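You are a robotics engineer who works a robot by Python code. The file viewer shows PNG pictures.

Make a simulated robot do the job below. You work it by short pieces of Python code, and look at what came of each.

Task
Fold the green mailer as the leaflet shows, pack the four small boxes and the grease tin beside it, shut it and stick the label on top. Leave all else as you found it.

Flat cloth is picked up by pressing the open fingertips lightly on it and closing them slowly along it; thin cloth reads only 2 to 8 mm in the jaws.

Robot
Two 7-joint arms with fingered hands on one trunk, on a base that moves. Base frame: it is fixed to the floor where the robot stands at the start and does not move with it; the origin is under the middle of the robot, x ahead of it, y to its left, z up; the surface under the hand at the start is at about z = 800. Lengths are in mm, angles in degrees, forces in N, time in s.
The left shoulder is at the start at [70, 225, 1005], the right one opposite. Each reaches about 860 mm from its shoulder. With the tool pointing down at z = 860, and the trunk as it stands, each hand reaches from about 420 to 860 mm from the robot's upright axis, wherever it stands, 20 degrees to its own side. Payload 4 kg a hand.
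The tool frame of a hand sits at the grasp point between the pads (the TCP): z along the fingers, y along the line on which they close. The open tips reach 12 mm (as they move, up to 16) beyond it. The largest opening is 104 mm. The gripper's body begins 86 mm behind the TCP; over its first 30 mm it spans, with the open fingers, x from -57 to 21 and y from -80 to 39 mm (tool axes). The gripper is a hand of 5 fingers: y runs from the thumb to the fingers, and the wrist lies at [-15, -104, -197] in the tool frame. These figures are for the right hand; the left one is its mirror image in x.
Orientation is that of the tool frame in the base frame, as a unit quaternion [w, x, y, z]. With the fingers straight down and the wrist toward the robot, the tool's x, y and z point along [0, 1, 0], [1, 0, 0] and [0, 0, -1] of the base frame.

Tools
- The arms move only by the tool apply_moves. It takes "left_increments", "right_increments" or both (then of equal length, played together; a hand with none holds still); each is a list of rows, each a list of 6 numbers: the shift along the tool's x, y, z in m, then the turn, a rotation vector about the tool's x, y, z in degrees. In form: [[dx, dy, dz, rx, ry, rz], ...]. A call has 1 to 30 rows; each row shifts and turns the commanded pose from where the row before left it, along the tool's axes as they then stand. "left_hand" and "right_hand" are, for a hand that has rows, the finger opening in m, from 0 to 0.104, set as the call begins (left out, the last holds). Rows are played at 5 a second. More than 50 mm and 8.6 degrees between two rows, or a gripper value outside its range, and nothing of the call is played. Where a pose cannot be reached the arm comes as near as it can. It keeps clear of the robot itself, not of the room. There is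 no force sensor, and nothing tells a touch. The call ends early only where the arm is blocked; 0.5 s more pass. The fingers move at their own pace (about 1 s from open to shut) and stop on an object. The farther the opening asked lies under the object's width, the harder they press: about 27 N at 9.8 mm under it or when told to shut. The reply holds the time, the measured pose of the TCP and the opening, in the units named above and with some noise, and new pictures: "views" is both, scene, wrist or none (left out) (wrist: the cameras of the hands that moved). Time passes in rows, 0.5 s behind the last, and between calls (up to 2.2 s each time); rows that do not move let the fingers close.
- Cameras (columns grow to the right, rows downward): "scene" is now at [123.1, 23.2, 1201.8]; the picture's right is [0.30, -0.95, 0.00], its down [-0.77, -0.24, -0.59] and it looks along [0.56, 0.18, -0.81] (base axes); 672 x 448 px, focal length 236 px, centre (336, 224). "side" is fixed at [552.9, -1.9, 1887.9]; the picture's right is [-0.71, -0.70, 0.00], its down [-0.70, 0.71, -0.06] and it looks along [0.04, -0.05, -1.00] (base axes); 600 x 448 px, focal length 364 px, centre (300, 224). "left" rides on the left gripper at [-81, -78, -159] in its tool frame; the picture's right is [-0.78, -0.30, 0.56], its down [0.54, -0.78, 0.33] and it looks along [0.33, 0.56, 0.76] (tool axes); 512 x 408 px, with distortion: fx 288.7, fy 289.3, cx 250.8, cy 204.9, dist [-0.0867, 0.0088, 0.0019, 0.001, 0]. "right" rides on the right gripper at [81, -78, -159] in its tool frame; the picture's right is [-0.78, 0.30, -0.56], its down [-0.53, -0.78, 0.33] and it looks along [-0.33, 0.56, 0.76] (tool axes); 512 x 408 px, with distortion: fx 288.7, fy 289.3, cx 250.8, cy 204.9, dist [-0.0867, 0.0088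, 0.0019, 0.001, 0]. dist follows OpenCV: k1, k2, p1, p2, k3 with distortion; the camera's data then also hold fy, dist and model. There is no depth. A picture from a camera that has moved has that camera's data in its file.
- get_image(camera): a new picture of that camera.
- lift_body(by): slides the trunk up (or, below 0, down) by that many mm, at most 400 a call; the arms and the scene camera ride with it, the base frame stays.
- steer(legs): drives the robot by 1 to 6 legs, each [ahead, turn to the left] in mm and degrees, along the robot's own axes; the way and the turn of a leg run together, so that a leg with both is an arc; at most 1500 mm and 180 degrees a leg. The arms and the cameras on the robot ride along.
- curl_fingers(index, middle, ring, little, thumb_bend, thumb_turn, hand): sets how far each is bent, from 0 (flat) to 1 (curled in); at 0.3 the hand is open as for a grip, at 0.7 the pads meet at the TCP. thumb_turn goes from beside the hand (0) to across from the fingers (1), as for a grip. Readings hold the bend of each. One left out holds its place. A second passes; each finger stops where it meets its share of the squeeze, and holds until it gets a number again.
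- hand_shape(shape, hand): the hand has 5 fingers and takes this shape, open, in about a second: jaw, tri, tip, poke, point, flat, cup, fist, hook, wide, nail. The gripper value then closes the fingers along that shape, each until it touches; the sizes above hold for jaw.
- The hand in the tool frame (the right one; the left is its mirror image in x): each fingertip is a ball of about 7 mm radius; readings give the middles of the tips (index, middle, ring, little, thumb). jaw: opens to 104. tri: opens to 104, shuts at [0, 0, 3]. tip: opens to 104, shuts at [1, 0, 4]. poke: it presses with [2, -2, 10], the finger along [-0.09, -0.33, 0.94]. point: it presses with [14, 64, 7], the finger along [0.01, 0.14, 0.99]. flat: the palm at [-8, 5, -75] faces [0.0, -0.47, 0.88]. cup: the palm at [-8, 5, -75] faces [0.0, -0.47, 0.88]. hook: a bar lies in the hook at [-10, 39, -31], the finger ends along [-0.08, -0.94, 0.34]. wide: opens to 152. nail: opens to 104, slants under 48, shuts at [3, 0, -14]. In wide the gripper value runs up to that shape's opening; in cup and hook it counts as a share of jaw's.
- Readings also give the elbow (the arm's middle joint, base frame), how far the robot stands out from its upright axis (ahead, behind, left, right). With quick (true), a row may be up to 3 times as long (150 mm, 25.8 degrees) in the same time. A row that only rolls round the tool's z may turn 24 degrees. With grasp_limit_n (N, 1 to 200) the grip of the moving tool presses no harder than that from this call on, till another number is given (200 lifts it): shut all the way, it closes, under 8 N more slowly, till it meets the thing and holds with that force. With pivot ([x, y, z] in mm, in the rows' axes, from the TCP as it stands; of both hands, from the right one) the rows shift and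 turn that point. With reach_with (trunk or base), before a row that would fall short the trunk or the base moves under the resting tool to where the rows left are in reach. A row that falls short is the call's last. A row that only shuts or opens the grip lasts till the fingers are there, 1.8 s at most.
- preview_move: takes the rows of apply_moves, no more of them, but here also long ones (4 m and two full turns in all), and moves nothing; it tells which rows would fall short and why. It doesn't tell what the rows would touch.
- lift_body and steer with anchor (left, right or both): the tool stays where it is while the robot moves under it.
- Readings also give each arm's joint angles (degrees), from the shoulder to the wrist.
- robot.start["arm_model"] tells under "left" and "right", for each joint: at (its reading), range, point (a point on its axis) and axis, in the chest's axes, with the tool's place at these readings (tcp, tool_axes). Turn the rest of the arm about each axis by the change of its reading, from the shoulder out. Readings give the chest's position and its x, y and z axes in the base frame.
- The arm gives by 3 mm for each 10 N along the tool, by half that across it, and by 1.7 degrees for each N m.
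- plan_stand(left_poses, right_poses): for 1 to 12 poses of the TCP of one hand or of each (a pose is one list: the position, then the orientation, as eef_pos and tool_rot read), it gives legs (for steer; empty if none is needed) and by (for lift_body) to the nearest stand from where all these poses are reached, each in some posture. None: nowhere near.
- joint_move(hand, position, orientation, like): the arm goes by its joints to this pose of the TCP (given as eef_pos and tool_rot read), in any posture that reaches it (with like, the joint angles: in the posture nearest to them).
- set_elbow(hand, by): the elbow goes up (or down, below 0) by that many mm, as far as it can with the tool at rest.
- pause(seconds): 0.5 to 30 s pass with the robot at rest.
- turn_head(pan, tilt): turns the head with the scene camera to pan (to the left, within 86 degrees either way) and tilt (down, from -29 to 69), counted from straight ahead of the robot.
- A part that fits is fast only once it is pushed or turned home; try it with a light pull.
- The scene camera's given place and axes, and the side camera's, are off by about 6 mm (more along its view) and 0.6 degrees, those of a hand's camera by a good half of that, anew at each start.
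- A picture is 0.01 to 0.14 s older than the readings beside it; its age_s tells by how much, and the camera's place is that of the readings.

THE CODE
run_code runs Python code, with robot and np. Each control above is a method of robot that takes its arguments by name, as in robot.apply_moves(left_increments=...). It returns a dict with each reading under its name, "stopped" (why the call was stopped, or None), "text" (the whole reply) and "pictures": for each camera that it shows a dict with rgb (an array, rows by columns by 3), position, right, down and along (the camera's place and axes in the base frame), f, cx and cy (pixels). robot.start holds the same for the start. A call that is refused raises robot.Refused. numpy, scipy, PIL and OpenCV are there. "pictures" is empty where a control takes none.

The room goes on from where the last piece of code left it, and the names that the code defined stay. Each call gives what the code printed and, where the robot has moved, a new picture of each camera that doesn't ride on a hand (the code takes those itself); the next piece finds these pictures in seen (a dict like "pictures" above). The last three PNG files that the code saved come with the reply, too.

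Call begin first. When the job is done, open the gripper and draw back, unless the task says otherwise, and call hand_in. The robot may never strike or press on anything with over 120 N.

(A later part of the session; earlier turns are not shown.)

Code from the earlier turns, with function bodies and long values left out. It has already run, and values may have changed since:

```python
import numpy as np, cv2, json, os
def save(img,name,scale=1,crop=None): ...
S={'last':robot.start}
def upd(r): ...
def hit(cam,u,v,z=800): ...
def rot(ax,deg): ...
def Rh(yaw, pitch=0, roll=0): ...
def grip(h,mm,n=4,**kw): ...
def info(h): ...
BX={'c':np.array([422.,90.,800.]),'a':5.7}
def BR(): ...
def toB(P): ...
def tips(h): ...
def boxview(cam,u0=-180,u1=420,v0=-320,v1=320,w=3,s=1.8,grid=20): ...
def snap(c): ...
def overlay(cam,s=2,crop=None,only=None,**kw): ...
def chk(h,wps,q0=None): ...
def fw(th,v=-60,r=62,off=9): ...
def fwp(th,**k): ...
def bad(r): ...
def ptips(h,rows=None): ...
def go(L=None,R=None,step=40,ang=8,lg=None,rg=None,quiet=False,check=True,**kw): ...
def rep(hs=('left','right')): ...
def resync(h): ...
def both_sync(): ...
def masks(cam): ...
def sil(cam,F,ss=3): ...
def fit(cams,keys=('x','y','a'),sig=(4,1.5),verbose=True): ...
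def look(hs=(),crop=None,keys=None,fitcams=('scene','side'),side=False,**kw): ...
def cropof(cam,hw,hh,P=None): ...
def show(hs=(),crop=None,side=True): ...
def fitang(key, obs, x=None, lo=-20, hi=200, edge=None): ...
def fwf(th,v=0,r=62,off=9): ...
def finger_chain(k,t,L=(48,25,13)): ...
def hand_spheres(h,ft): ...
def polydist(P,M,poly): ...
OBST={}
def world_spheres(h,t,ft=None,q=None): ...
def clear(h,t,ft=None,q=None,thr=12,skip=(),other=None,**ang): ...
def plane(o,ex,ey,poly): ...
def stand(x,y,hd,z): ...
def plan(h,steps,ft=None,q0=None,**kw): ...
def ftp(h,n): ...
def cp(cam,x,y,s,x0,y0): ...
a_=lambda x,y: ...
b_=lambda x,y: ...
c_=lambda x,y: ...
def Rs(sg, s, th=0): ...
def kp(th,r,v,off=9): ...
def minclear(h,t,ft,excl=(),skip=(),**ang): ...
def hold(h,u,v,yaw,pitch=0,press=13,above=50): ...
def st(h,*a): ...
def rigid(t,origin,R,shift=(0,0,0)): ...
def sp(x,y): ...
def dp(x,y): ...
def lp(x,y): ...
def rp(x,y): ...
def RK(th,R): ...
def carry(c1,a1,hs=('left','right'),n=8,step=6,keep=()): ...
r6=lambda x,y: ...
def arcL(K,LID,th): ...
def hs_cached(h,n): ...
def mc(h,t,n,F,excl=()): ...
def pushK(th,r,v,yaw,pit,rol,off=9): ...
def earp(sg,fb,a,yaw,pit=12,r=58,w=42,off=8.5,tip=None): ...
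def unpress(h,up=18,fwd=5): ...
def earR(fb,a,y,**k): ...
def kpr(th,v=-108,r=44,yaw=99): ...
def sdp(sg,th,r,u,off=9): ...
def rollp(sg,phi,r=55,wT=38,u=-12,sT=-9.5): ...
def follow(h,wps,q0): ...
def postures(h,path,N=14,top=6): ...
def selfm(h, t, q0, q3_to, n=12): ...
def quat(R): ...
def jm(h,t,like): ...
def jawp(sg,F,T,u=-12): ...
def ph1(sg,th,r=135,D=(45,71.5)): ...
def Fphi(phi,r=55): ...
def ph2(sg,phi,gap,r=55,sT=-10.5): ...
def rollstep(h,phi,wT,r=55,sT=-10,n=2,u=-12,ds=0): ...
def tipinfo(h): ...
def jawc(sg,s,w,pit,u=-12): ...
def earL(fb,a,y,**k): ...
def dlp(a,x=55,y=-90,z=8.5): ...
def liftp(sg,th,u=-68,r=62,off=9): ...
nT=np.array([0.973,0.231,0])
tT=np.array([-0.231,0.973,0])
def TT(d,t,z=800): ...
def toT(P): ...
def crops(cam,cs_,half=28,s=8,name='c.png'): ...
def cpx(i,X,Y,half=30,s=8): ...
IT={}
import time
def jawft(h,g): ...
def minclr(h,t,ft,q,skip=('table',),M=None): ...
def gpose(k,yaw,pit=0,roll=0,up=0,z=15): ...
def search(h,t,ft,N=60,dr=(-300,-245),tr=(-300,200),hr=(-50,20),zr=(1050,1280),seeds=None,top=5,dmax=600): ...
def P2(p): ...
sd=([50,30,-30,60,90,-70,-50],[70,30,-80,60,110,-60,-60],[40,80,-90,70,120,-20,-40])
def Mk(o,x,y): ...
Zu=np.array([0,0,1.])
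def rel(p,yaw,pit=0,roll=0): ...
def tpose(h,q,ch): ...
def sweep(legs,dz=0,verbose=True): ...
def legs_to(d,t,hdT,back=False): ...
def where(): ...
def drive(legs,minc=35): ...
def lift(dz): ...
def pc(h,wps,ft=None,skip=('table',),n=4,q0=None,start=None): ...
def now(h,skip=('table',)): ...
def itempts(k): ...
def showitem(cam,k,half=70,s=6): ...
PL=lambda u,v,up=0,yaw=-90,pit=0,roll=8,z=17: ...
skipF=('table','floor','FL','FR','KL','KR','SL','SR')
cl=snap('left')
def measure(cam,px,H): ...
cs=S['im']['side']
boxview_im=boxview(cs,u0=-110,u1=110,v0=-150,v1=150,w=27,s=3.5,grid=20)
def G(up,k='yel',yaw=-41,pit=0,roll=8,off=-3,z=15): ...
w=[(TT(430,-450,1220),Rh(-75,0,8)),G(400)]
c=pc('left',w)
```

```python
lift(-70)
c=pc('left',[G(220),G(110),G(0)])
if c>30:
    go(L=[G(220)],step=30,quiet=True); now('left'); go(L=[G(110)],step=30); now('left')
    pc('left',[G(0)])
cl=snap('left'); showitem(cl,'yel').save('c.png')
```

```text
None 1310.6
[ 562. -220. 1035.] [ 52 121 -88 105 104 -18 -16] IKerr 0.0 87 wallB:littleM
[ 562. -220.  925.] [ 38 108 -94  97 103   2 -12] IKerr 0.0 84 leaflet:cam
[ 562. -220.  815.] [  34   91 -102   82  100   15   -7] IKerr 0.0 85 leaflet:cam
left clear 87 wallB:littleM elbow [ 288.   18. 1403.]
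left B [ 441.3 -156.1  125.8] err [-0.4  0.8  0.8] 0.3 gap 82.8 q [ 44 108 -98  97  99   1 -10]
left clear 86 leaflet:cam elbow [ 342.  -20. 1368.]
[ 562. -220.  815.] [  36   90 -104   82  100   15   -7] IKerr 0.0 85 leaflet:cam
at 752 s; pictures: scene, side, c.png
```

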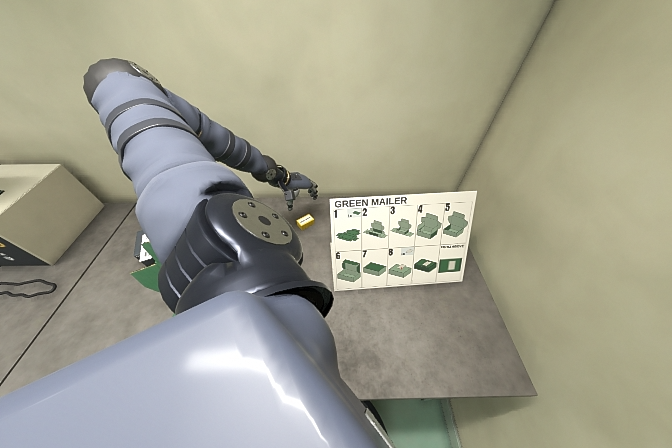

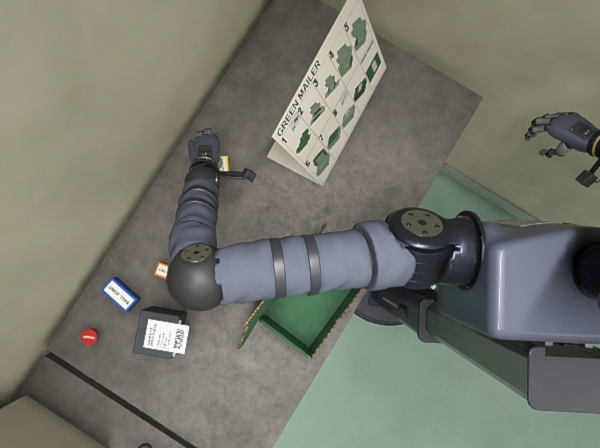

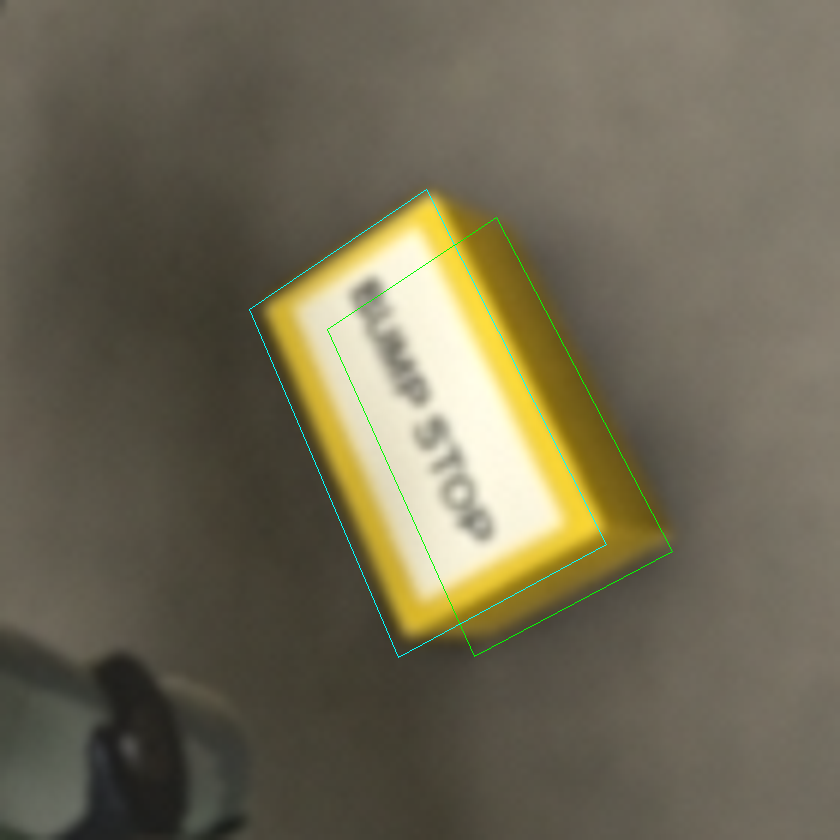

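```python
IT['yel']['c']=IT['yel']['c']+np.array([0.5,-1.5]); IT['yel'].update(L=58.5,W=35.5)
go(L=[G(45)],step=25,quiet=True); go(L=G(0),step=10); print(tips('left').round(1)[:,2])
grip('left',46,5,grasp_limit_n=14); info('left')
go(L=G(40),step=10,quiet=True); info('left')
cl=snap('left'); save(cl['rgb'],'b.png',1.2)
if S['last']['left_finger_gap']>50:
    go(L=[G(150),G(300)],step=30); now('left')
    lift(70)
    go(L=(TT(470,-500,1225),Rh(-75,0,8)),step=40); now('left'); info('left')
```

```text
left B [ 442.6 -158.5   14.7] err [ 0.6 -0.  -0.3] 0.3 gap 82.8 q [  33   90 -101   82  100   15   -6]
[809.6 812.9 819.4 836.2 811.5]
jaw 49.9 [0.51, 0.5, 0.56, 0.56, 0.51, 1.0] [[-6.4, 32.3, 4.7], [11.0, 32.8, 3.8], [26.8, 26.5, 0.0], [43.1, 28.0, -11.6], [1.3, -35.1, 3.2]]
jaw 50.2 [0.51, 0.5, 0.56, 0.56, 0.51, 1.0] [[-6.4, 32.3, 4.7], [11.0, 32.8, 3.8], [26.8, 26.5, 0.0], [43.1, 28.0, -11.6], [1.3, -35.1, 3.2]]
left B [ 442.6 -157.2  313.3] err [ 0.6  1.3 -1.7] 0.3 gap 50.2 q [ 52 128 -77 107 112 -29 -20]
left clear 94 wallB:littleP elbow [ 260.   26. 1429.]
None 1378.1
left B [ 377.1 -446.6  422.8] err [ 0.3 -1.8 -2.2] 0.2 gap 49.7 q [ 40  87 -31 108  88 -62  -8]
left clear 147 leaflet:indexT elbow [ 388.  -99. 1368.]
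jaw 49.7 [0.51, 0.5, 0.56, 0.56, 0.5, 1.0] [[-6.4, 32.3, 4.7], [11.2, 32.8, 4.2], [26.8, 26.5, 0.0], [43.1, 28.0, -11.6], [-0.8, -34.0, 2.9]]
at 764 s; pictures: scene, side, b.png
```

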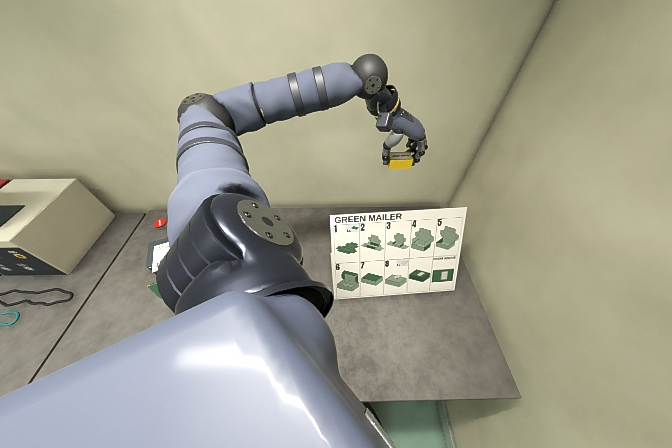

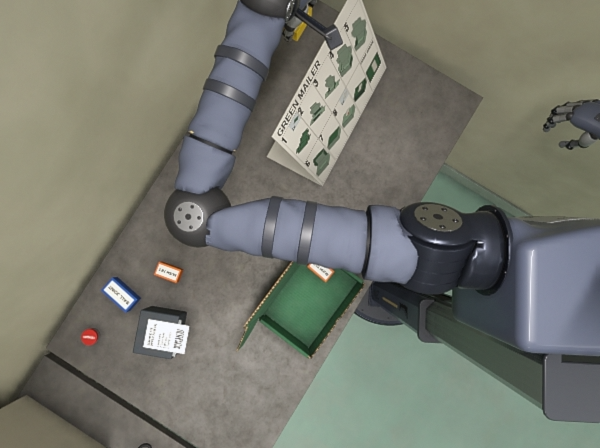

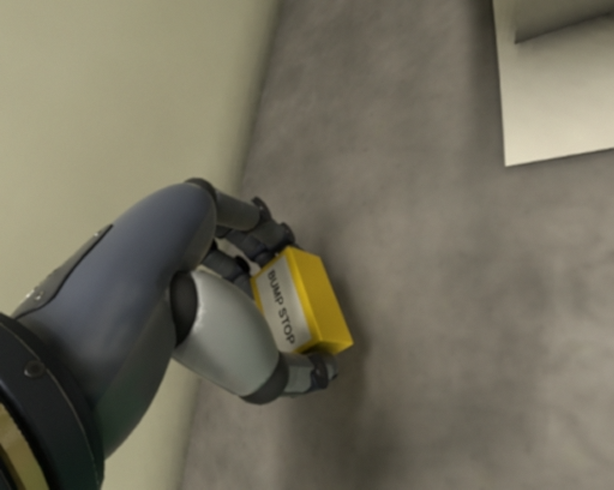

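```python
drive([[-385,0],[0,38]],minc=60)
r=upd(robot.turn_head(pan=12,tilt=58))
w=[PL(-25,-30,400)]
if pc('left',w)>60: go(L=w,step=40,quiet=True)
lift(-140)
w=[PL(-35,-42,130),PL(-44,-42,50),PL(-44,-42,18)]
c=pc('left',w+[PL(-44,-42,0)],skip=skipF,ft=jawft('left',64))
if c>4:
    go(L=w[:1],step=35,quiet=True); now('left'); go(L=w[1:],step=15); now('left',skipF)
look(hs=('left',))
```

```text
{'left': (111, 'TK:thumbT', [-322.0, 70.0], -62), 'right': (135, 'wallR:littleP', [-161.0, -236.0], -62)} end [-322.   70.] -24.3
None
robot [-325.   68.] -23.8 chest z 1378.3
[ 109.  -49. 1217.] [ 62  39 -50 123  74 -82  -1] IKerr 0.0 97 TK:middleT
None 1240.4
[ 98. -60. 947.] [ 45  39 -57 121  57 -70  -6] IKerr 0.0 64 PR:indexT
[ 89. -60. 867.] [ 37  39 -61 116  49 -61 -10] IKerr 0.0 22 PR:ringM
[ 89. -60. 835.] [ 35  38 -63 113  47 -56 -12] IKerr 0.0 18 F:thumbP
[ 89. -60. 817.] [ 33  38 -63 110  46 -54 -13] IKerr 0.0 15 F:thumbP
left clear 66 PR:indexT elbow [  84.  343. 1059.]
left B [-43.3 -40.5  36.3] err [0.7 1.5 1.3] 0.4 gap 49.6 q [ 34  38 -62 113  47 -57 -12]
left clear 19 F:thumbP elbow [  53.  355. 1017.]
at 778 s; pictures: scene, side, a.png, b.png
```

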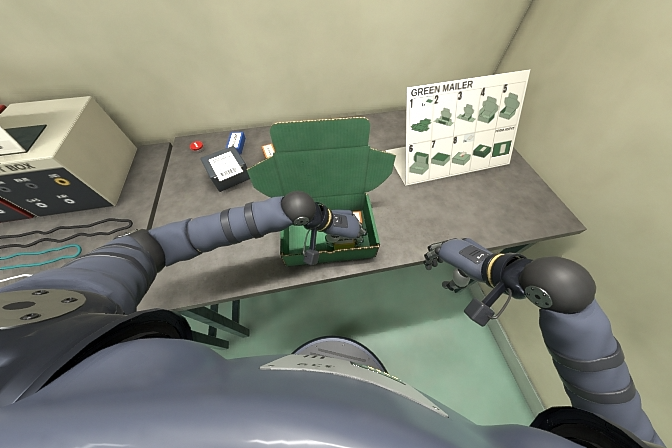

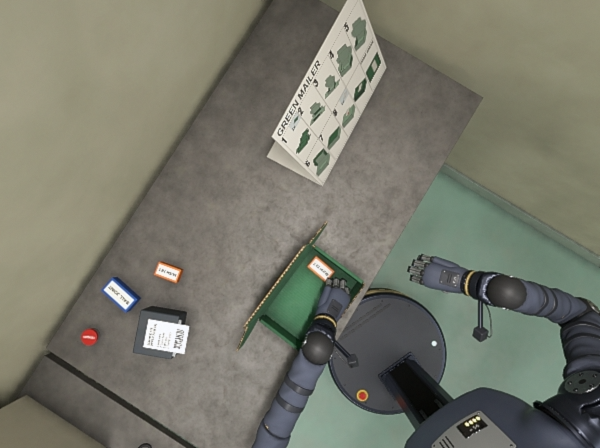

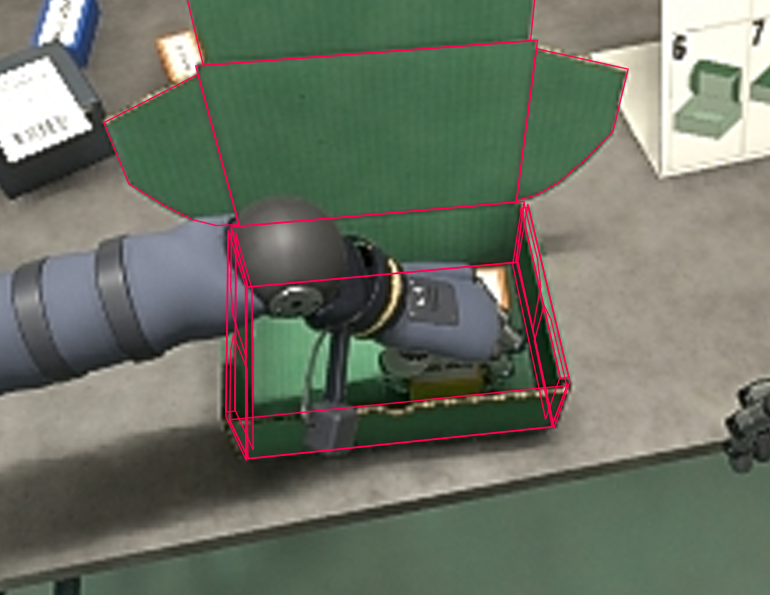

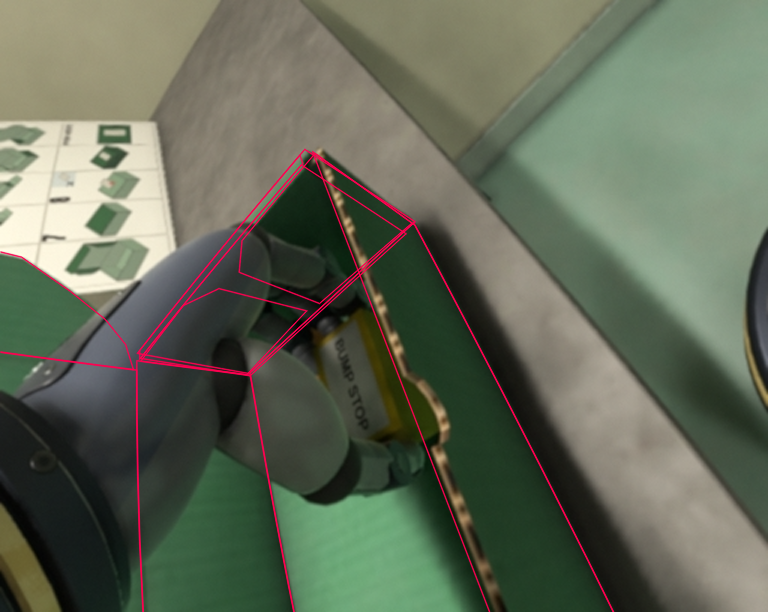

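```python
go(L=PL(-43,-46,-0.5),step=4); grip('left',64,4); info('left')
go(L=[PL(-43,-44,22),PL(-42,-25,48)],step=10,quiet=True)
grip('left',0,5)
w=[PL(-42,12,45,pit=18,roll=3),PL(-42,10,-1,pit=18,roll=3),PL(-42,-22,-1,pit=18,roll=3)]
c=pc('left',w,skip=skipF)
if c>4:
    go(L=w[:2],step=12,quiet=True); go(L=w[2],step=4)
    go(L=[PL(-40,-10,6,pit=18,roll=3),PL(-30,-10,70,pit=10),PL(-30,20,170,pit=0)],step=20,quiet=True); now('left')
grip('left',70,3)
look(hs=('left',),keys=('x','y','a'))
```

```text
left B [-42.7 -45.2  18.9] err [0.3 0.8 2.4] 0.4 gap 49.7 q [ 33  37 -63 110  46 -55 -13]
jaw 65.6 [0.45, 0.45, 0.45, 0.45, 0.44, 1.0] [[-6.1, 39.5, 3.7], [10.7, 38.7, 3.4], [28.1, 39.2, 0.5], [43.1, 41.7, -11.7], [-0.6, -39.9, 3.1]]
[ 96.  -6. 862.] [ 26  55 -55 115  80 -34 -39] IKerr 0.0 28 F:indexM
[ 96.  -8. 816.] [ 23  52 -57 108  82 -30 -47] IKerr 0.0 10 PL:cuff
[ 93. -40. 816.] [ 25  47 -58 107  76 -32 -41] IKerr 0.0 14 PL:cuff
left B [-41.5 -21.   15.9] err [ 0.5  1.  -0.1] 0.4 gap 0.0 q [ 26  47 -59 107  76 -32 -40]
left clear 80 LID:littleT elbow [  84.  405. 1102.]
fit {'x': 425.5, 'y': 79.1, 'a': 7.7}
at 794 s; pictures: scene, side, a.png, b.png
```

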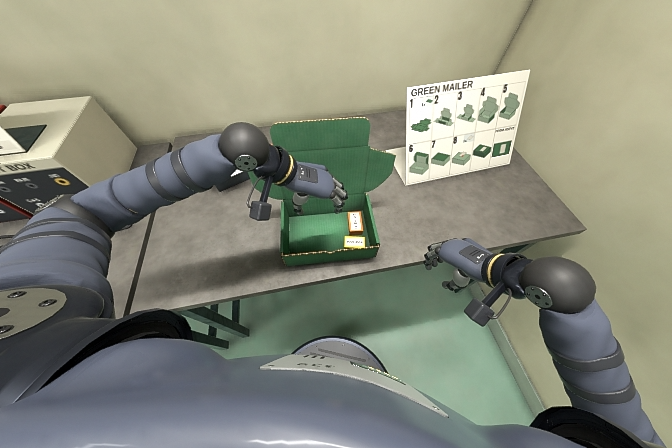

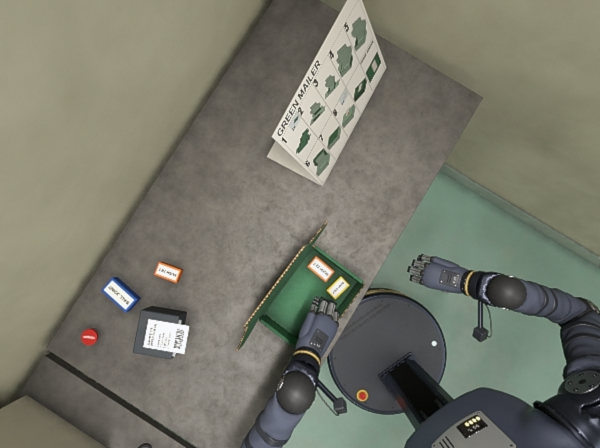

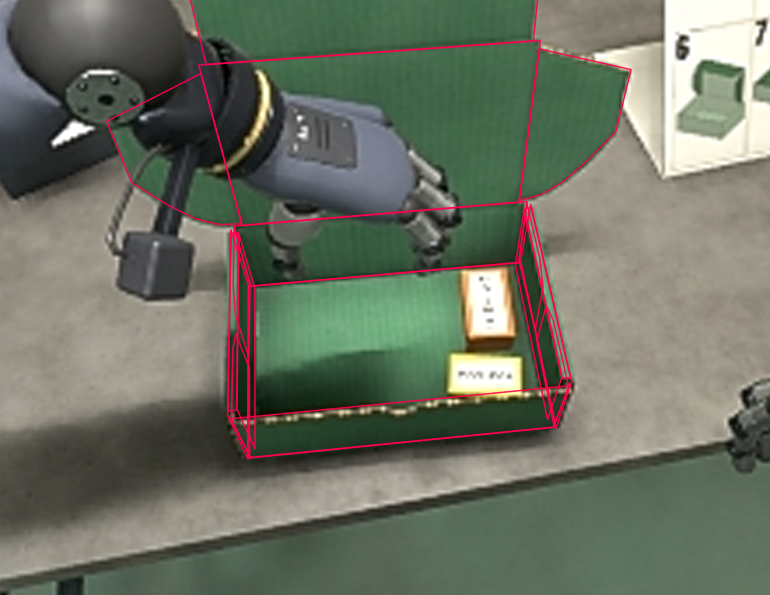

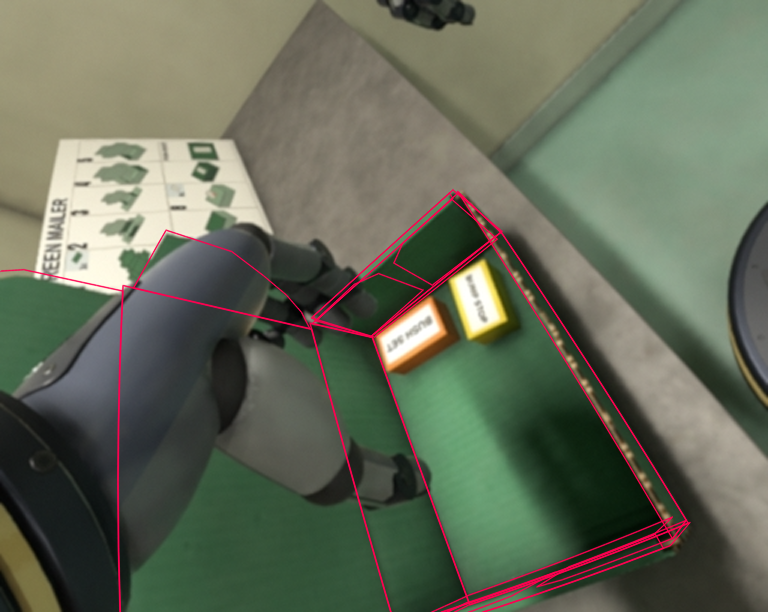

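```python
OBST['rbSide']=(Mk(TT(380,595,800),nT,Zu),[(0,0),(340,0),(340,215),(0,215)])
OBST['rbFront']=(Mk(TT(380,595,800),tT,Zu),[(0,0),(800,0),(800,215),(0,215)])
OBST['sign']=(Mk(TT(420,690,950),tT,Zu),[(0,0),(700,0),(700,400),(0,400)])
OBST['nbT']=(Mk(TT(-45,511,815),nT,tT),[(0,0),(760,0),(760,1200),(0,1200)])
t0=time.time()
kw=dict(N=45,dr=(-220,-150),tr=(0,220),hr=(-60,-10),zr=(1150,1300),seeds=sd,top=4)
print('blue'); search('left',gpose('blue',-86.6,0,10),jawft('left',70),**kw)
print('onear'); search('left',gpose('onear',-65,-5,10),jawft('left',62),**kw)
print('tin'); search('left',gpose('tin',-50,-5,5),jawft('left',68),**kw)
print(time.time()-t0)
```

```text
blue
(80, 55, 'wallB:wrist', 33, [-160, 165, -53, 1164], [-1, 63, 24, 54, 92, -82, -95])
(80, 55, 'wallB:wrist', 31, [-164, 159, -59, 1186], [-11, 60, 40, 49, 89, -84, -101])
(80, 55, 'wallB:wrist', 39, [-164, 159, -59, 1186], [-21, 66, 32, 49, 106, -76, -102])
(80, 55, 'wallB:wrist', 41, [-164, 202, -47, 1177], [25, 63, -13, 50, 99, -74, -93])
onear
(76, 51, 'prTop:thumbP', 53, [-182, 125, -21, 1199], [49, 32, -42, 62, 67, -62, -50])
(76, 51, 'prTop:thumbP', 60, [-182, 125, -21, 1199], [69, 40, -85, 62, 95, -44, -46])
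(76, 51, 'prTop:thumbP', 53, [-182, 125, -21, 1199], [73, 40, -94, 62, 101, -40, -47])
(76, 51, 'prTop:thumbP', 63, [-220, 196, -51, 1269], [19, 58, -25, 65, 79, -46, -48])
tin
(49, 24, 'wallB:littleP', 43, [-150, 217, -55, 1208], [-18, 54, 49, 58, 75, -72, -67])
(49, 24, 'wallB:littleP', 47, [-158, 190, -33, 1158], [40, 61, -25, 49, 87, -67, -62])
(49, 24, 'wallB:littleP', 47, [-158, 190, -33, 1158], [63, 69, -76, 49, 117, -54, -65])
(49, 24, 'wallB:littleP', 45, [-158, 190, -33, 1158], [65, 69, -79, 49, 119, -53, -65])
15.481189727783203
at 794 s; pictures: none, as the robot has not moved
```

```python
go(L=PL(-30,20,270),step=40,quiet=True); lift(140)
w=[rel((420,-200,-150),45,10)]; pc('right',w); go(R=w,step=40); print(S['last']['right_elbow'])
L=legs_to(-162,170,-48); print(L)
if sweep(L)<60:
    r=upd(robot.set_elbow(hand='right',by=80)); print(r['right_elbow']); sweep(L)
```

```text
None 1379.2
[ -24. -284. 1229.] [ 25  39   2 136  70 -98   2] IKerr 5.7 246 SR:indexT
right B [-134.1 -278.9  428.2] err [ 0.7 -2.1 -1. ] 0.1 gap 35.0 q [ 25  40   1 136  71 -96   3]
[65.8, -407.9, 1158.5]
[[0, 55.76768260568281], [192.42933118446368, 0], [0, -79.91234164277537]]
{'left': (95, 'TK:indexT', [-162.0, 170.0], -33), 'right': (-16, 'TK:upper', [-162.0, 170.0], 32)} end [-162.  170.] -48.0
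[22.5, -470.2, 1235.2]
{'left': (96, 'TK:indexT', [-162.0, 170.0], -33), 'right': (70, 'TK:upper', [-162.0, 170.0], 32)} end [-162.  170.] -48.0
at 800 s; pictures: scene, side
```

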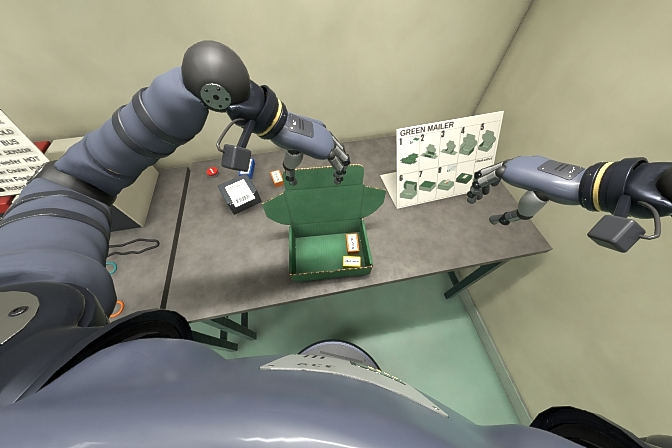

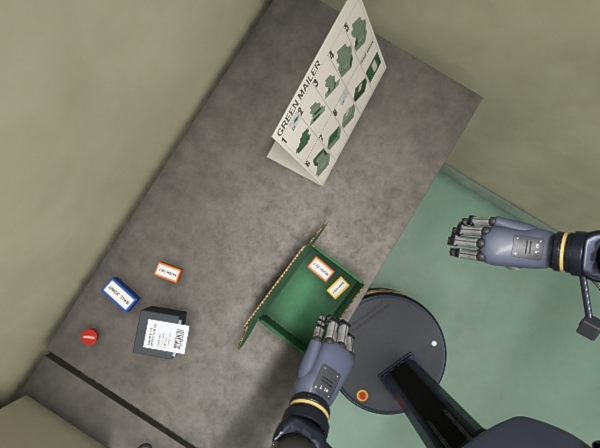

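```python
drive(L,minc=60)
r=upd(robot.turn_head(pan=45,tilt=50))
def G(up,k='blue',yaw=-86.6,pit=0,roll=10,off=-3,z=15):
    p,R=gpose(k,yaw,pit,roll,up=up,z=z); return (p+rot([0,0,1],yaw+90)@np.array([off,0,0.]),R)
w=[(TT(400,60,1225),Rh(-88,0,8)),G(400)]
c=pc('left',w)
if c>40: go(L=w,step=40); now('left')
now('right')
```

```text
{'left': (96, 'TK:indexT', [-162.0, 170.0], -33), 'right': (70, 'TK:upper', [-162.0, 170.0], 32)} end [-162.  170.] -48.0
None
robot [-169.  169.] -47.6 chest z 1377.7
[ 400.   60. 1225.] [ 48  83 -37 113 100 -66 -29] IKerr 0.0 96 TK:indexT
[ 616.  261. 1215.] [ 55  81 -38  56 111 -86 -83] IKerr 0.0 58 wallB:wrist
left B [448.  329.3 415.3] err [-1.3  1.3  0.3] 0.4 gap 73.0 q [ 49  80 -30  56 109 -88 -82]
left clear 58 wallB:wrist elbow [ 324.  444. 1347.]
right clear 289 TK:indexT elbow [-431. -299. 1236.]
at 813 s; pictures: scene, side
```

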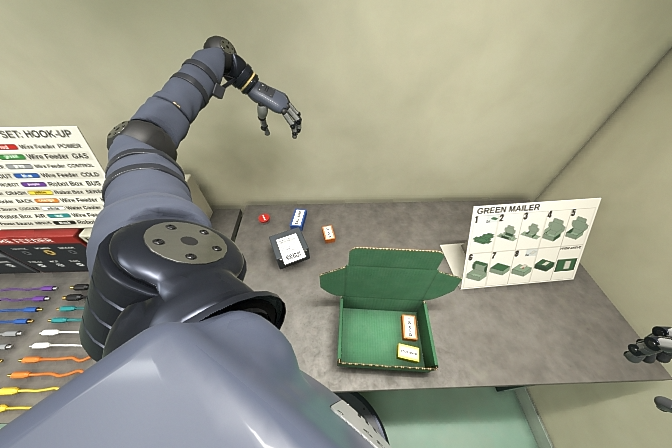

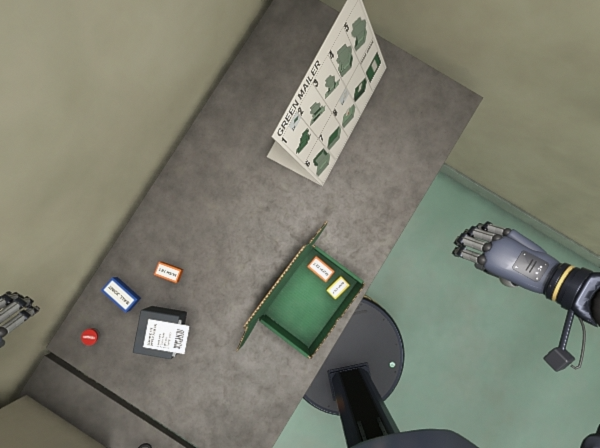

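```python
lift(-185); now('left'); now('right',())
c=pc('left',[G(110),G(0)])
if c>25:
    go(L=[G(110)],step=30); now('left')
cl=snap('left'); showitem(cl,'blue',half=80,s=5).save('c.png')
```

```text
None 1194.9
left clear 57 wallB:wrist elbow [ 320.  446. 1171.]
right clear 204 SR:indexT elbow [-433. -296. 1051.]
[616. 261. 925.] [ 37  80 -37  55 120 -73 -92] IKerr 0.0 57 wallB:wrist
[616. 261. 815.] [  32   70  -39   43  121  -68 -103] IKerr 0.0 52 prSide:palm
left B [447.8 328.5 124.3] err [-1.5  0.5 -0.7] 0.1 gap 73.0 q [ 36  80 -36  56 120 -73 -92]
left clear 60 wallB:wrist elbow [ 314.  451. 1149.]
at 817 s; pictures: scene, side, c.png
```

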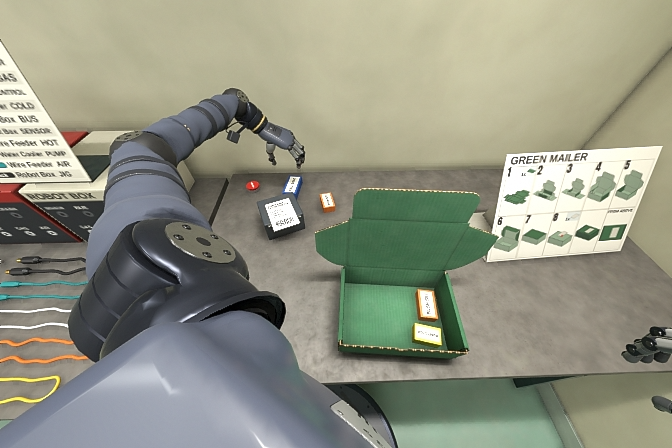

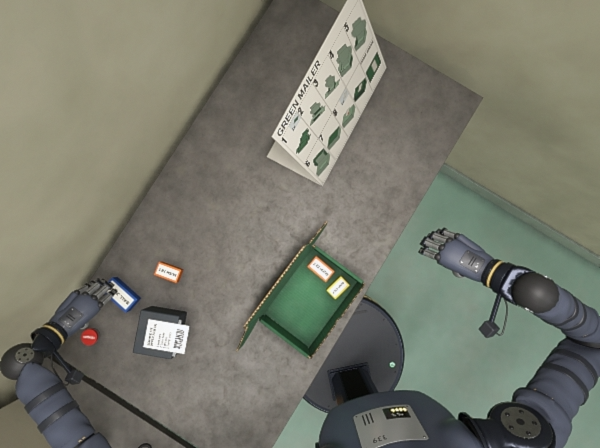

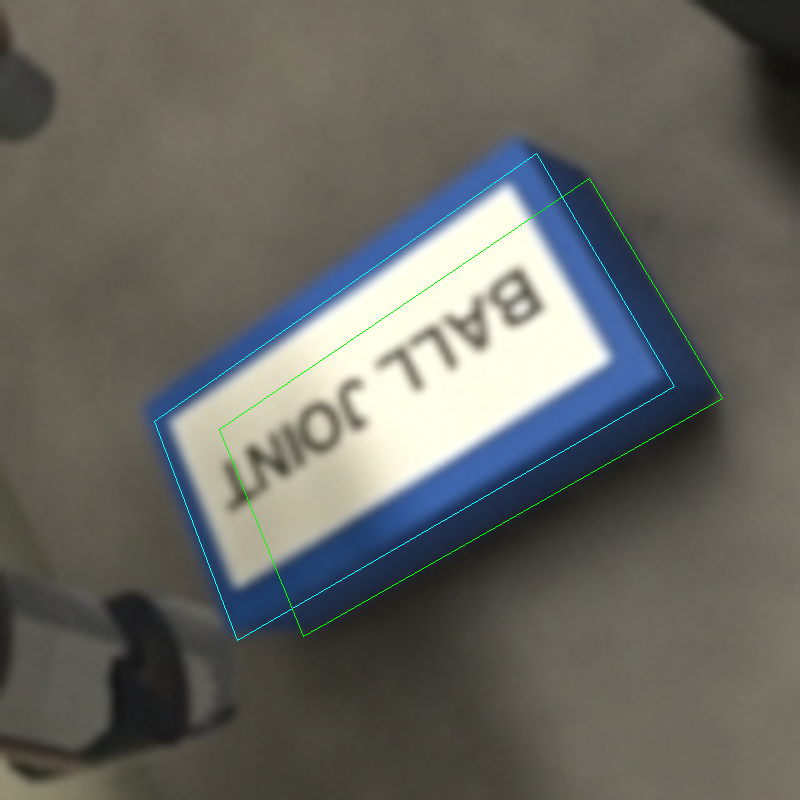

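```python
IT['blue']['c']=IT['blue']['c']+np.array([0.5,-1.5])
go(L=[G(45,off=-4)],step=25,quiet=True); go(L=G(1,off=-4),step=10); print(tips('left').round(1)[:,2])
grip('left',33,5,grasp_limit_n=16); info('left')
go(L=G(41,off=-4),step=10,quiet=True); info('left')
cl=snap('left'); save(cl['rgb'],'b.png',1.2)
```

```text
left B [448.6 326.7  15.8] err [ 0.   0.2 -0.2] 0.1 gap 73.0 q [  31   70  -36   44  120  -68 -103]
[810.8 813.3 819.8 835.4 812.2]
jaw 41.9 [0.54, 0.54, 0.54, 0.59, 0.54, 1.0] [[-6.2, 27.3, 3.9], [11.0, 28.5, 3.7], [28.0, 27.8, -0.3], [42.7, 23.8, -12.3], [-0.8, -32.2, 3.6]]
jaw 41.5 [0.54, 0.54, 0.54, 0.59, 0.54, 1.0] [[-5.9, 28.1, 3.6], [11.0, 28.5, 3.7], [27.4, 28.5, 0.2], [42.7, 23.8, -12.3], [0.4, -32.0, 3.1]]
at 823 s; pictures: scene, side, b.png
```

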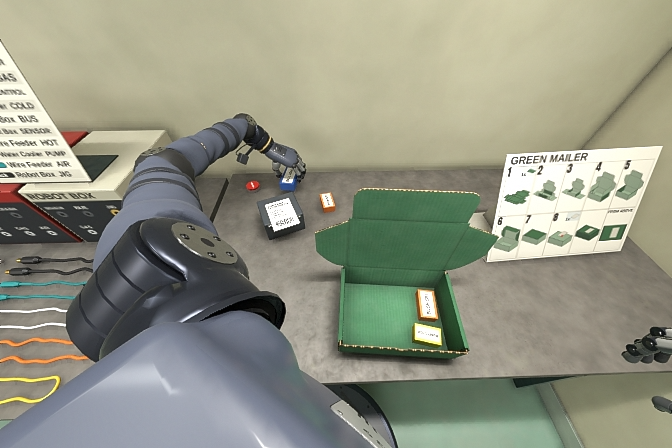

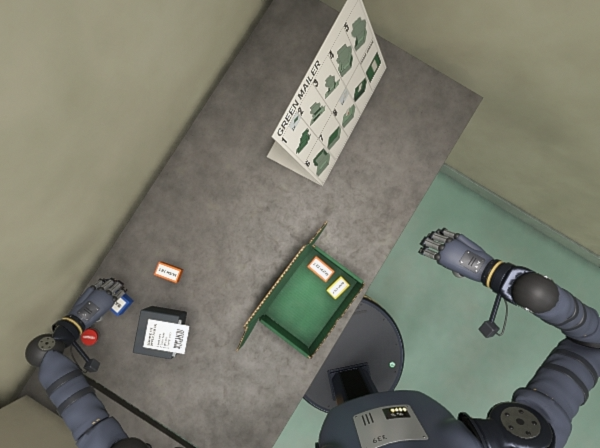

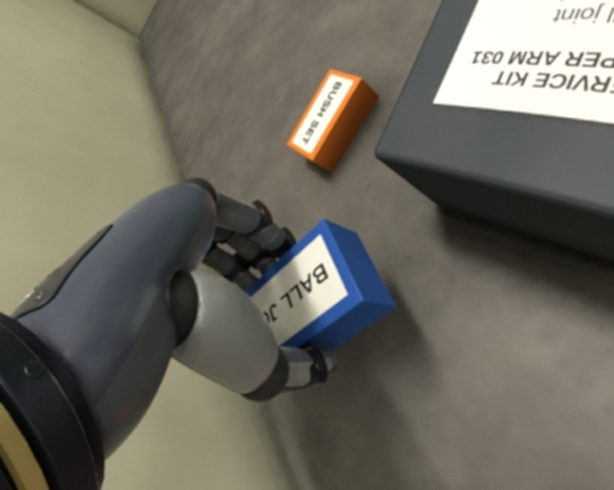

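```python
go(L=G(220,off=-4),step=30,quiet=True); lift(185)
w=[(TT(420,100,1230),Rh(-86,0,10))]
if pc('left',w)>50: go(L=w,step=40,quiet=True)
drive([[-200,0]],minc=60)
r=upd(robot.turn_head(pan=10,tilt=58))
w=[PL(-25,0,410,roll=10)]
if pc('left',w)>60: go(L=w,step=40,quiet=True)
lift(-140); now('left'); now('right',())
w=[PL(0,-10,150,roll=10),PL(18,-12,70,roll=10),PL(21,-12,36,roll=10)]
c=pc('left',w+[PL(21,-12,0,roll=10)],skip=skipF,ft=jawft('left',54))
if c>4:
    go(L=w[:1],step=35,quiet=True); now('left'); go(L=w[1:],step=15); now('left',skipF)
info('left')
look(hs=('left',))
```

```text
None 1375.8
[ 420.  100. 1230.] [ 46  93 -38 114 107 -60 -36] IKerr 0.0 108 wallB:wrist
{'left': (154, 'TK:indexT', [-237.0, 243.0], -48), 'right': (296, 'TK:indexT', [-192.0, 194.0], -48)} end [-304.  317.] -47.6
None
robot [-308.  317.] -47.3 chest z 1376.4
[ 112.  -19. 1227.] [ 67  35 -53 114  60 -86  15] IKerr 0.0 110 TK:middleT
None 1237.6
left clear 82 TK:littleT elbow [ 212.  332. 1132.]
right clear 267 SR:indexT elbow [-565. -149. 1094.]
[136. -31. 967.] [ 53  35 -56 107  49 -72   8] IKerr 0.0 50 LID:littleT
[154. -35. 887.] [ 47  35 -59  99  45 -61   3] IKerr 0.0 27 LID:littleT
[157. -35. 853.] [ 45  34 -60  96  43 -57   2] IKerr 0.0 22 K:littleT
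[157. -35. 817.] [ 42  33 -61  91  41 -52   1] IKerr 0.0 20 K:littleT
left clear 50 LID:littleT elbow [ 195.  368. 1081.]
left B [ 21.9 -13.6  53.7] err [ 0.9 -1.6  0.7] 0.3 gap 41.3 q [ 44  34 -59  96  43 -57   1]
left clear 19 K:littleT elbow [ 172.  378. 1042.]
jaw 41.3 [0.54, 0.54, 0.54, 0.59, 0.54, 1.0] [[-5.0, 28.6, 4.0], [9.8, 27.8, 3.2], [28.8, 28.8, 0.7], [43.7, 23.2, -12.6], [0.4, -32.0, 3.1]]
at 842 s; pictures: scene, side, a.png, b.png
```

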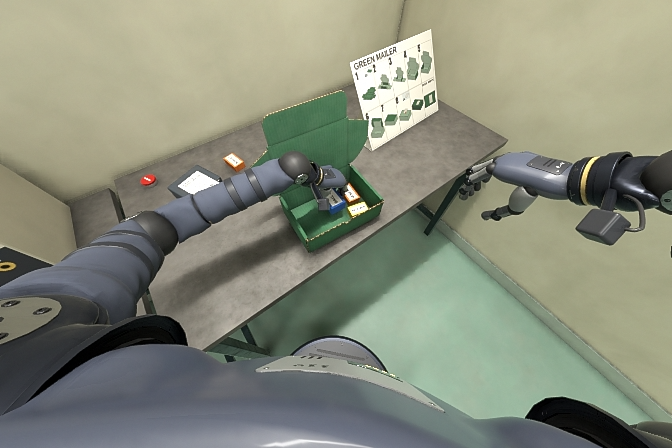

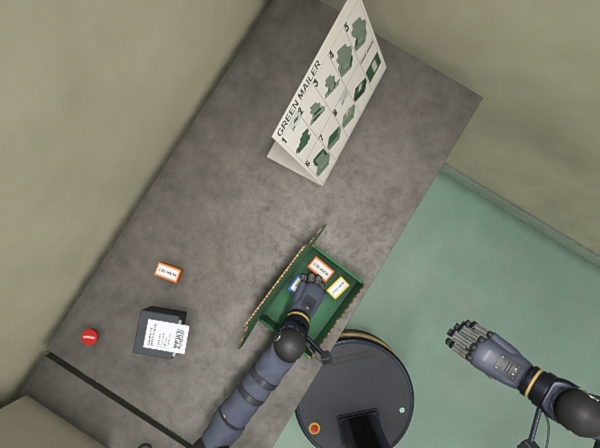

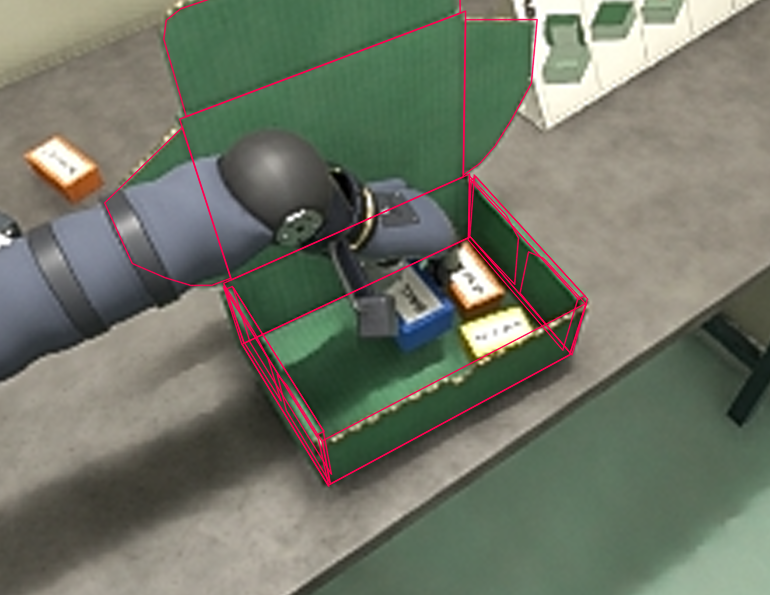

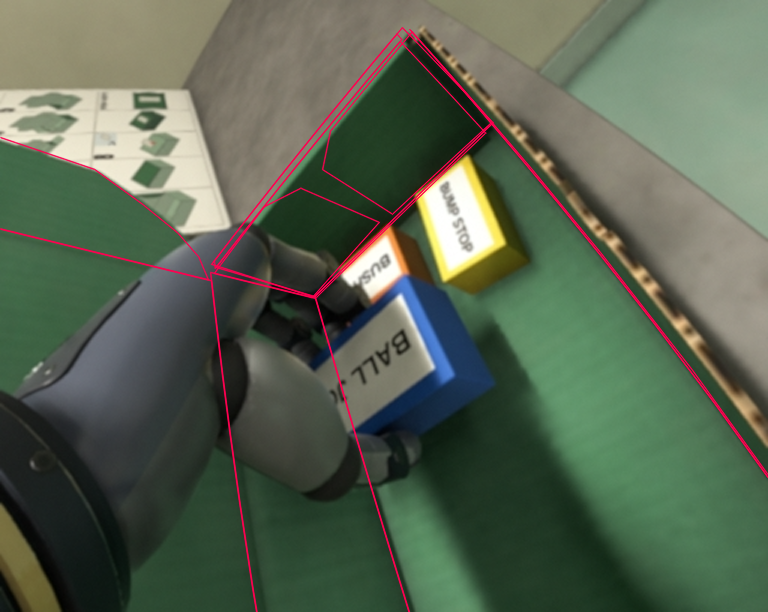

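```python
cl=S['im']['left']
for nm,px,w_ in (('orange top near right',(392,229),27),('orange bottom near left',(432,281),2),('yel top far left',(443,281),27),('yel top near left',(505,245),27),('yel top near right',(467,157),27),('blue top near right',(405,279),67),('blue top near left',(452,378),67),('blue bot near left',(495,383),38)):
    print(nm,toB(hit(cl,px[0]/1.5,px[1]/1.5,800+w_)).round(1))
print(toB(tips('left')).round(1))
```

```text
orange top near right [ -9.7 -94.6  27. ]
orange bottom near left [ -6.5 -66.8   2. ]
yel top far left [-22.6 -44.5  27. ]
yel top near left [-57.1 -38.1  27. ]
yel top near right [-66.  -94.7  27. ]
blue top near right [-24.7 -29.2  67. ]
blue top near left [-25.5  17.1  67. ]
blue bot near left [-27.   16.5  38. ]
[[ 17.6 -42.1  48.8]
 [ 32.1 -41.4  52.1]
 [ 50.4 -42.4  57.8]
 [ 62.8 -36.9  73.5]
 [ 22.9  18.4  50.8]]
at 842 s; pictures: none, as the robot has not moved
```

```python
go(L=[PL(24,-14,15,roll=10),PL(24,-14,1,roll=10)],step=5); 
go(L=PL(24,-11,1,roll=10),lg=54,step=1.5,quiet=True); grip('left',54,2); info('left')
go(L=[PL(24,-10,30,roll=10),PL(5,-5,90,roll=10),PL(-25,0,180,roll=8)],step=20,quiet=True); now('left')
grip('left',62,2)
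look(hs=('left',))
```

```text
left B [ 23.2 -14.3  20.1] err [-0.8 -0.3  2.1] 0.2 gap 41.3 q [ 42  32 -60  91  42 -53  -1]
jaw 54.4 [0.49, 0.49, 0.49, 0.49, 0.49, 1.0] [[-6.4, 34.5, 4.0], [11.0, 34.1, 4.0], [27.9, 34.0, 0.7], [43.2, 36.4, -11.7], [0.2, -35.8, 3.5]]
left clear 75 LID:littleT elbow [ 200.  363. 1089.]
at 849 s; pictures: scene, side, a.png, b.png
```

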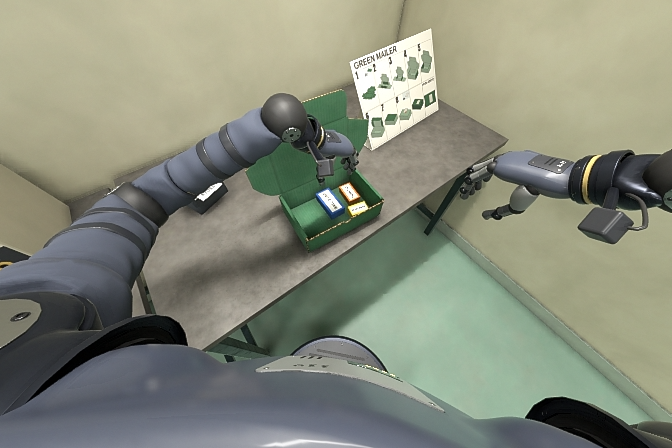

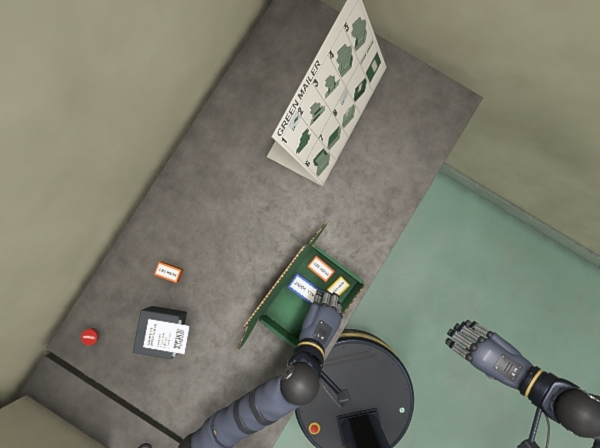

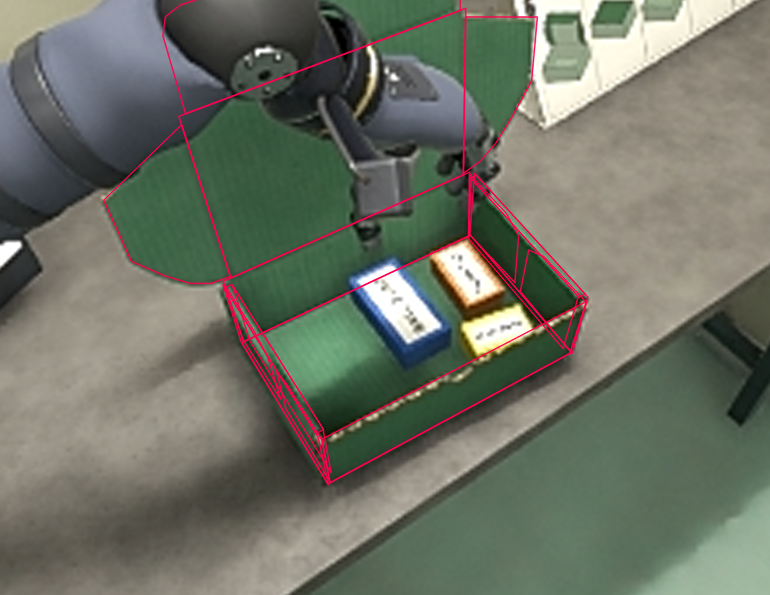

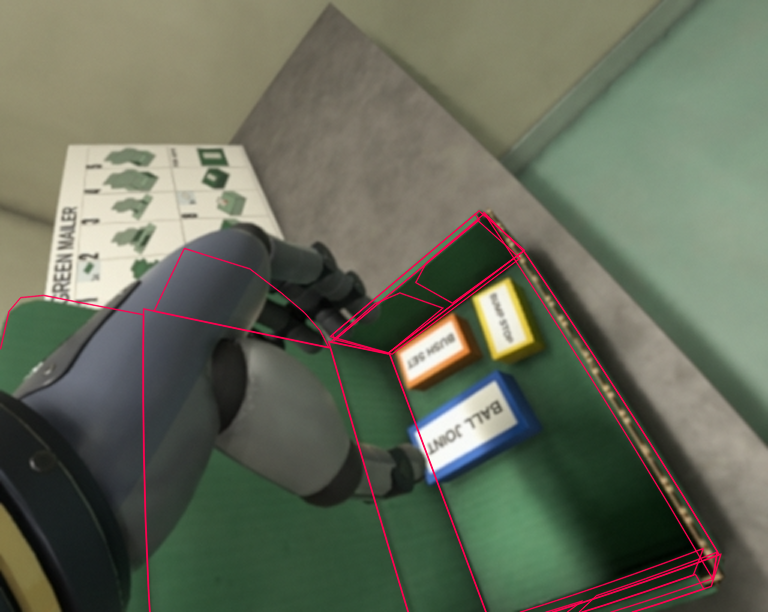

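```python
go(L=PL(-30,10,270),step=40,quiet=True); lift(140)
drive([[203,0]],minc=60)
r=upd(robot.turn_head(pan=45,tilt=50))
def G(up,k='onear',yaw=-65.3,pit=-5,roll=10,off=-3,z=15):
    p,R=gpose(k,yaw,pit,roll,up=up,z=z); return (p+rot([0,0,1],yaw+90)@np.array([off,0,0.]),R)
w=[(TT(400,40,1225),Rh(-78,0,8)),G(400)]
if pc('left',w)>40: go(L=w,step=40,quiet=True); now('left')
lift(-140); now('left')
c=pc('left',[G(110),G(0)])
if c>25:
    go(L=[G(110)],step=30); now('left')
cl=snap('left'); showitem(cl,'onear').save('c.png')
```

```text
None 1375.9
{'left': (101, 'TK:thumbT', [-193.0, 192.0], -47), 'right': (287, 'TK:indexT', [-170.0, 168.0], -47)} end [-170.  168.] -47.3
None
robot [-167.  167.] -47.6 chest z 1375.0
[ 400.   40. 1225.] [ 45  79 -32 117  89 -68 -13] IKerr 0.0 107 TK:indexT
[ 532.  132. 1215.] [ 43  85 -32  97  91 -68 -24] IKerr 0.0 133 wallB:littleM
left clear 132 wallB:littleM elbow [ 317.  458. 1353.]
None 1235.5
left clear 132 wallB:littleM elbow [ 315.  456. 1216.]
[532. 132. 925.] [ 27  82 -39  95  87 -46 -27] IKerr 0.0 71 prSide:thumbT
[532. 132. 815.] [ 22  73 -43  85  83 -36 -32] IKerr 0.0 51 prTop:thumbP
left B [378.8 190.3 123.9] err [ 1.  -0.7 -1.1] 0.3 gap 61.5 q [ 26  82 -38  94  86 -46 -27]
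left clear 71 prSide:thumbT elbow [ 312.  458. 1190.]
at 862 s; pictures: scene, side, c.png
```

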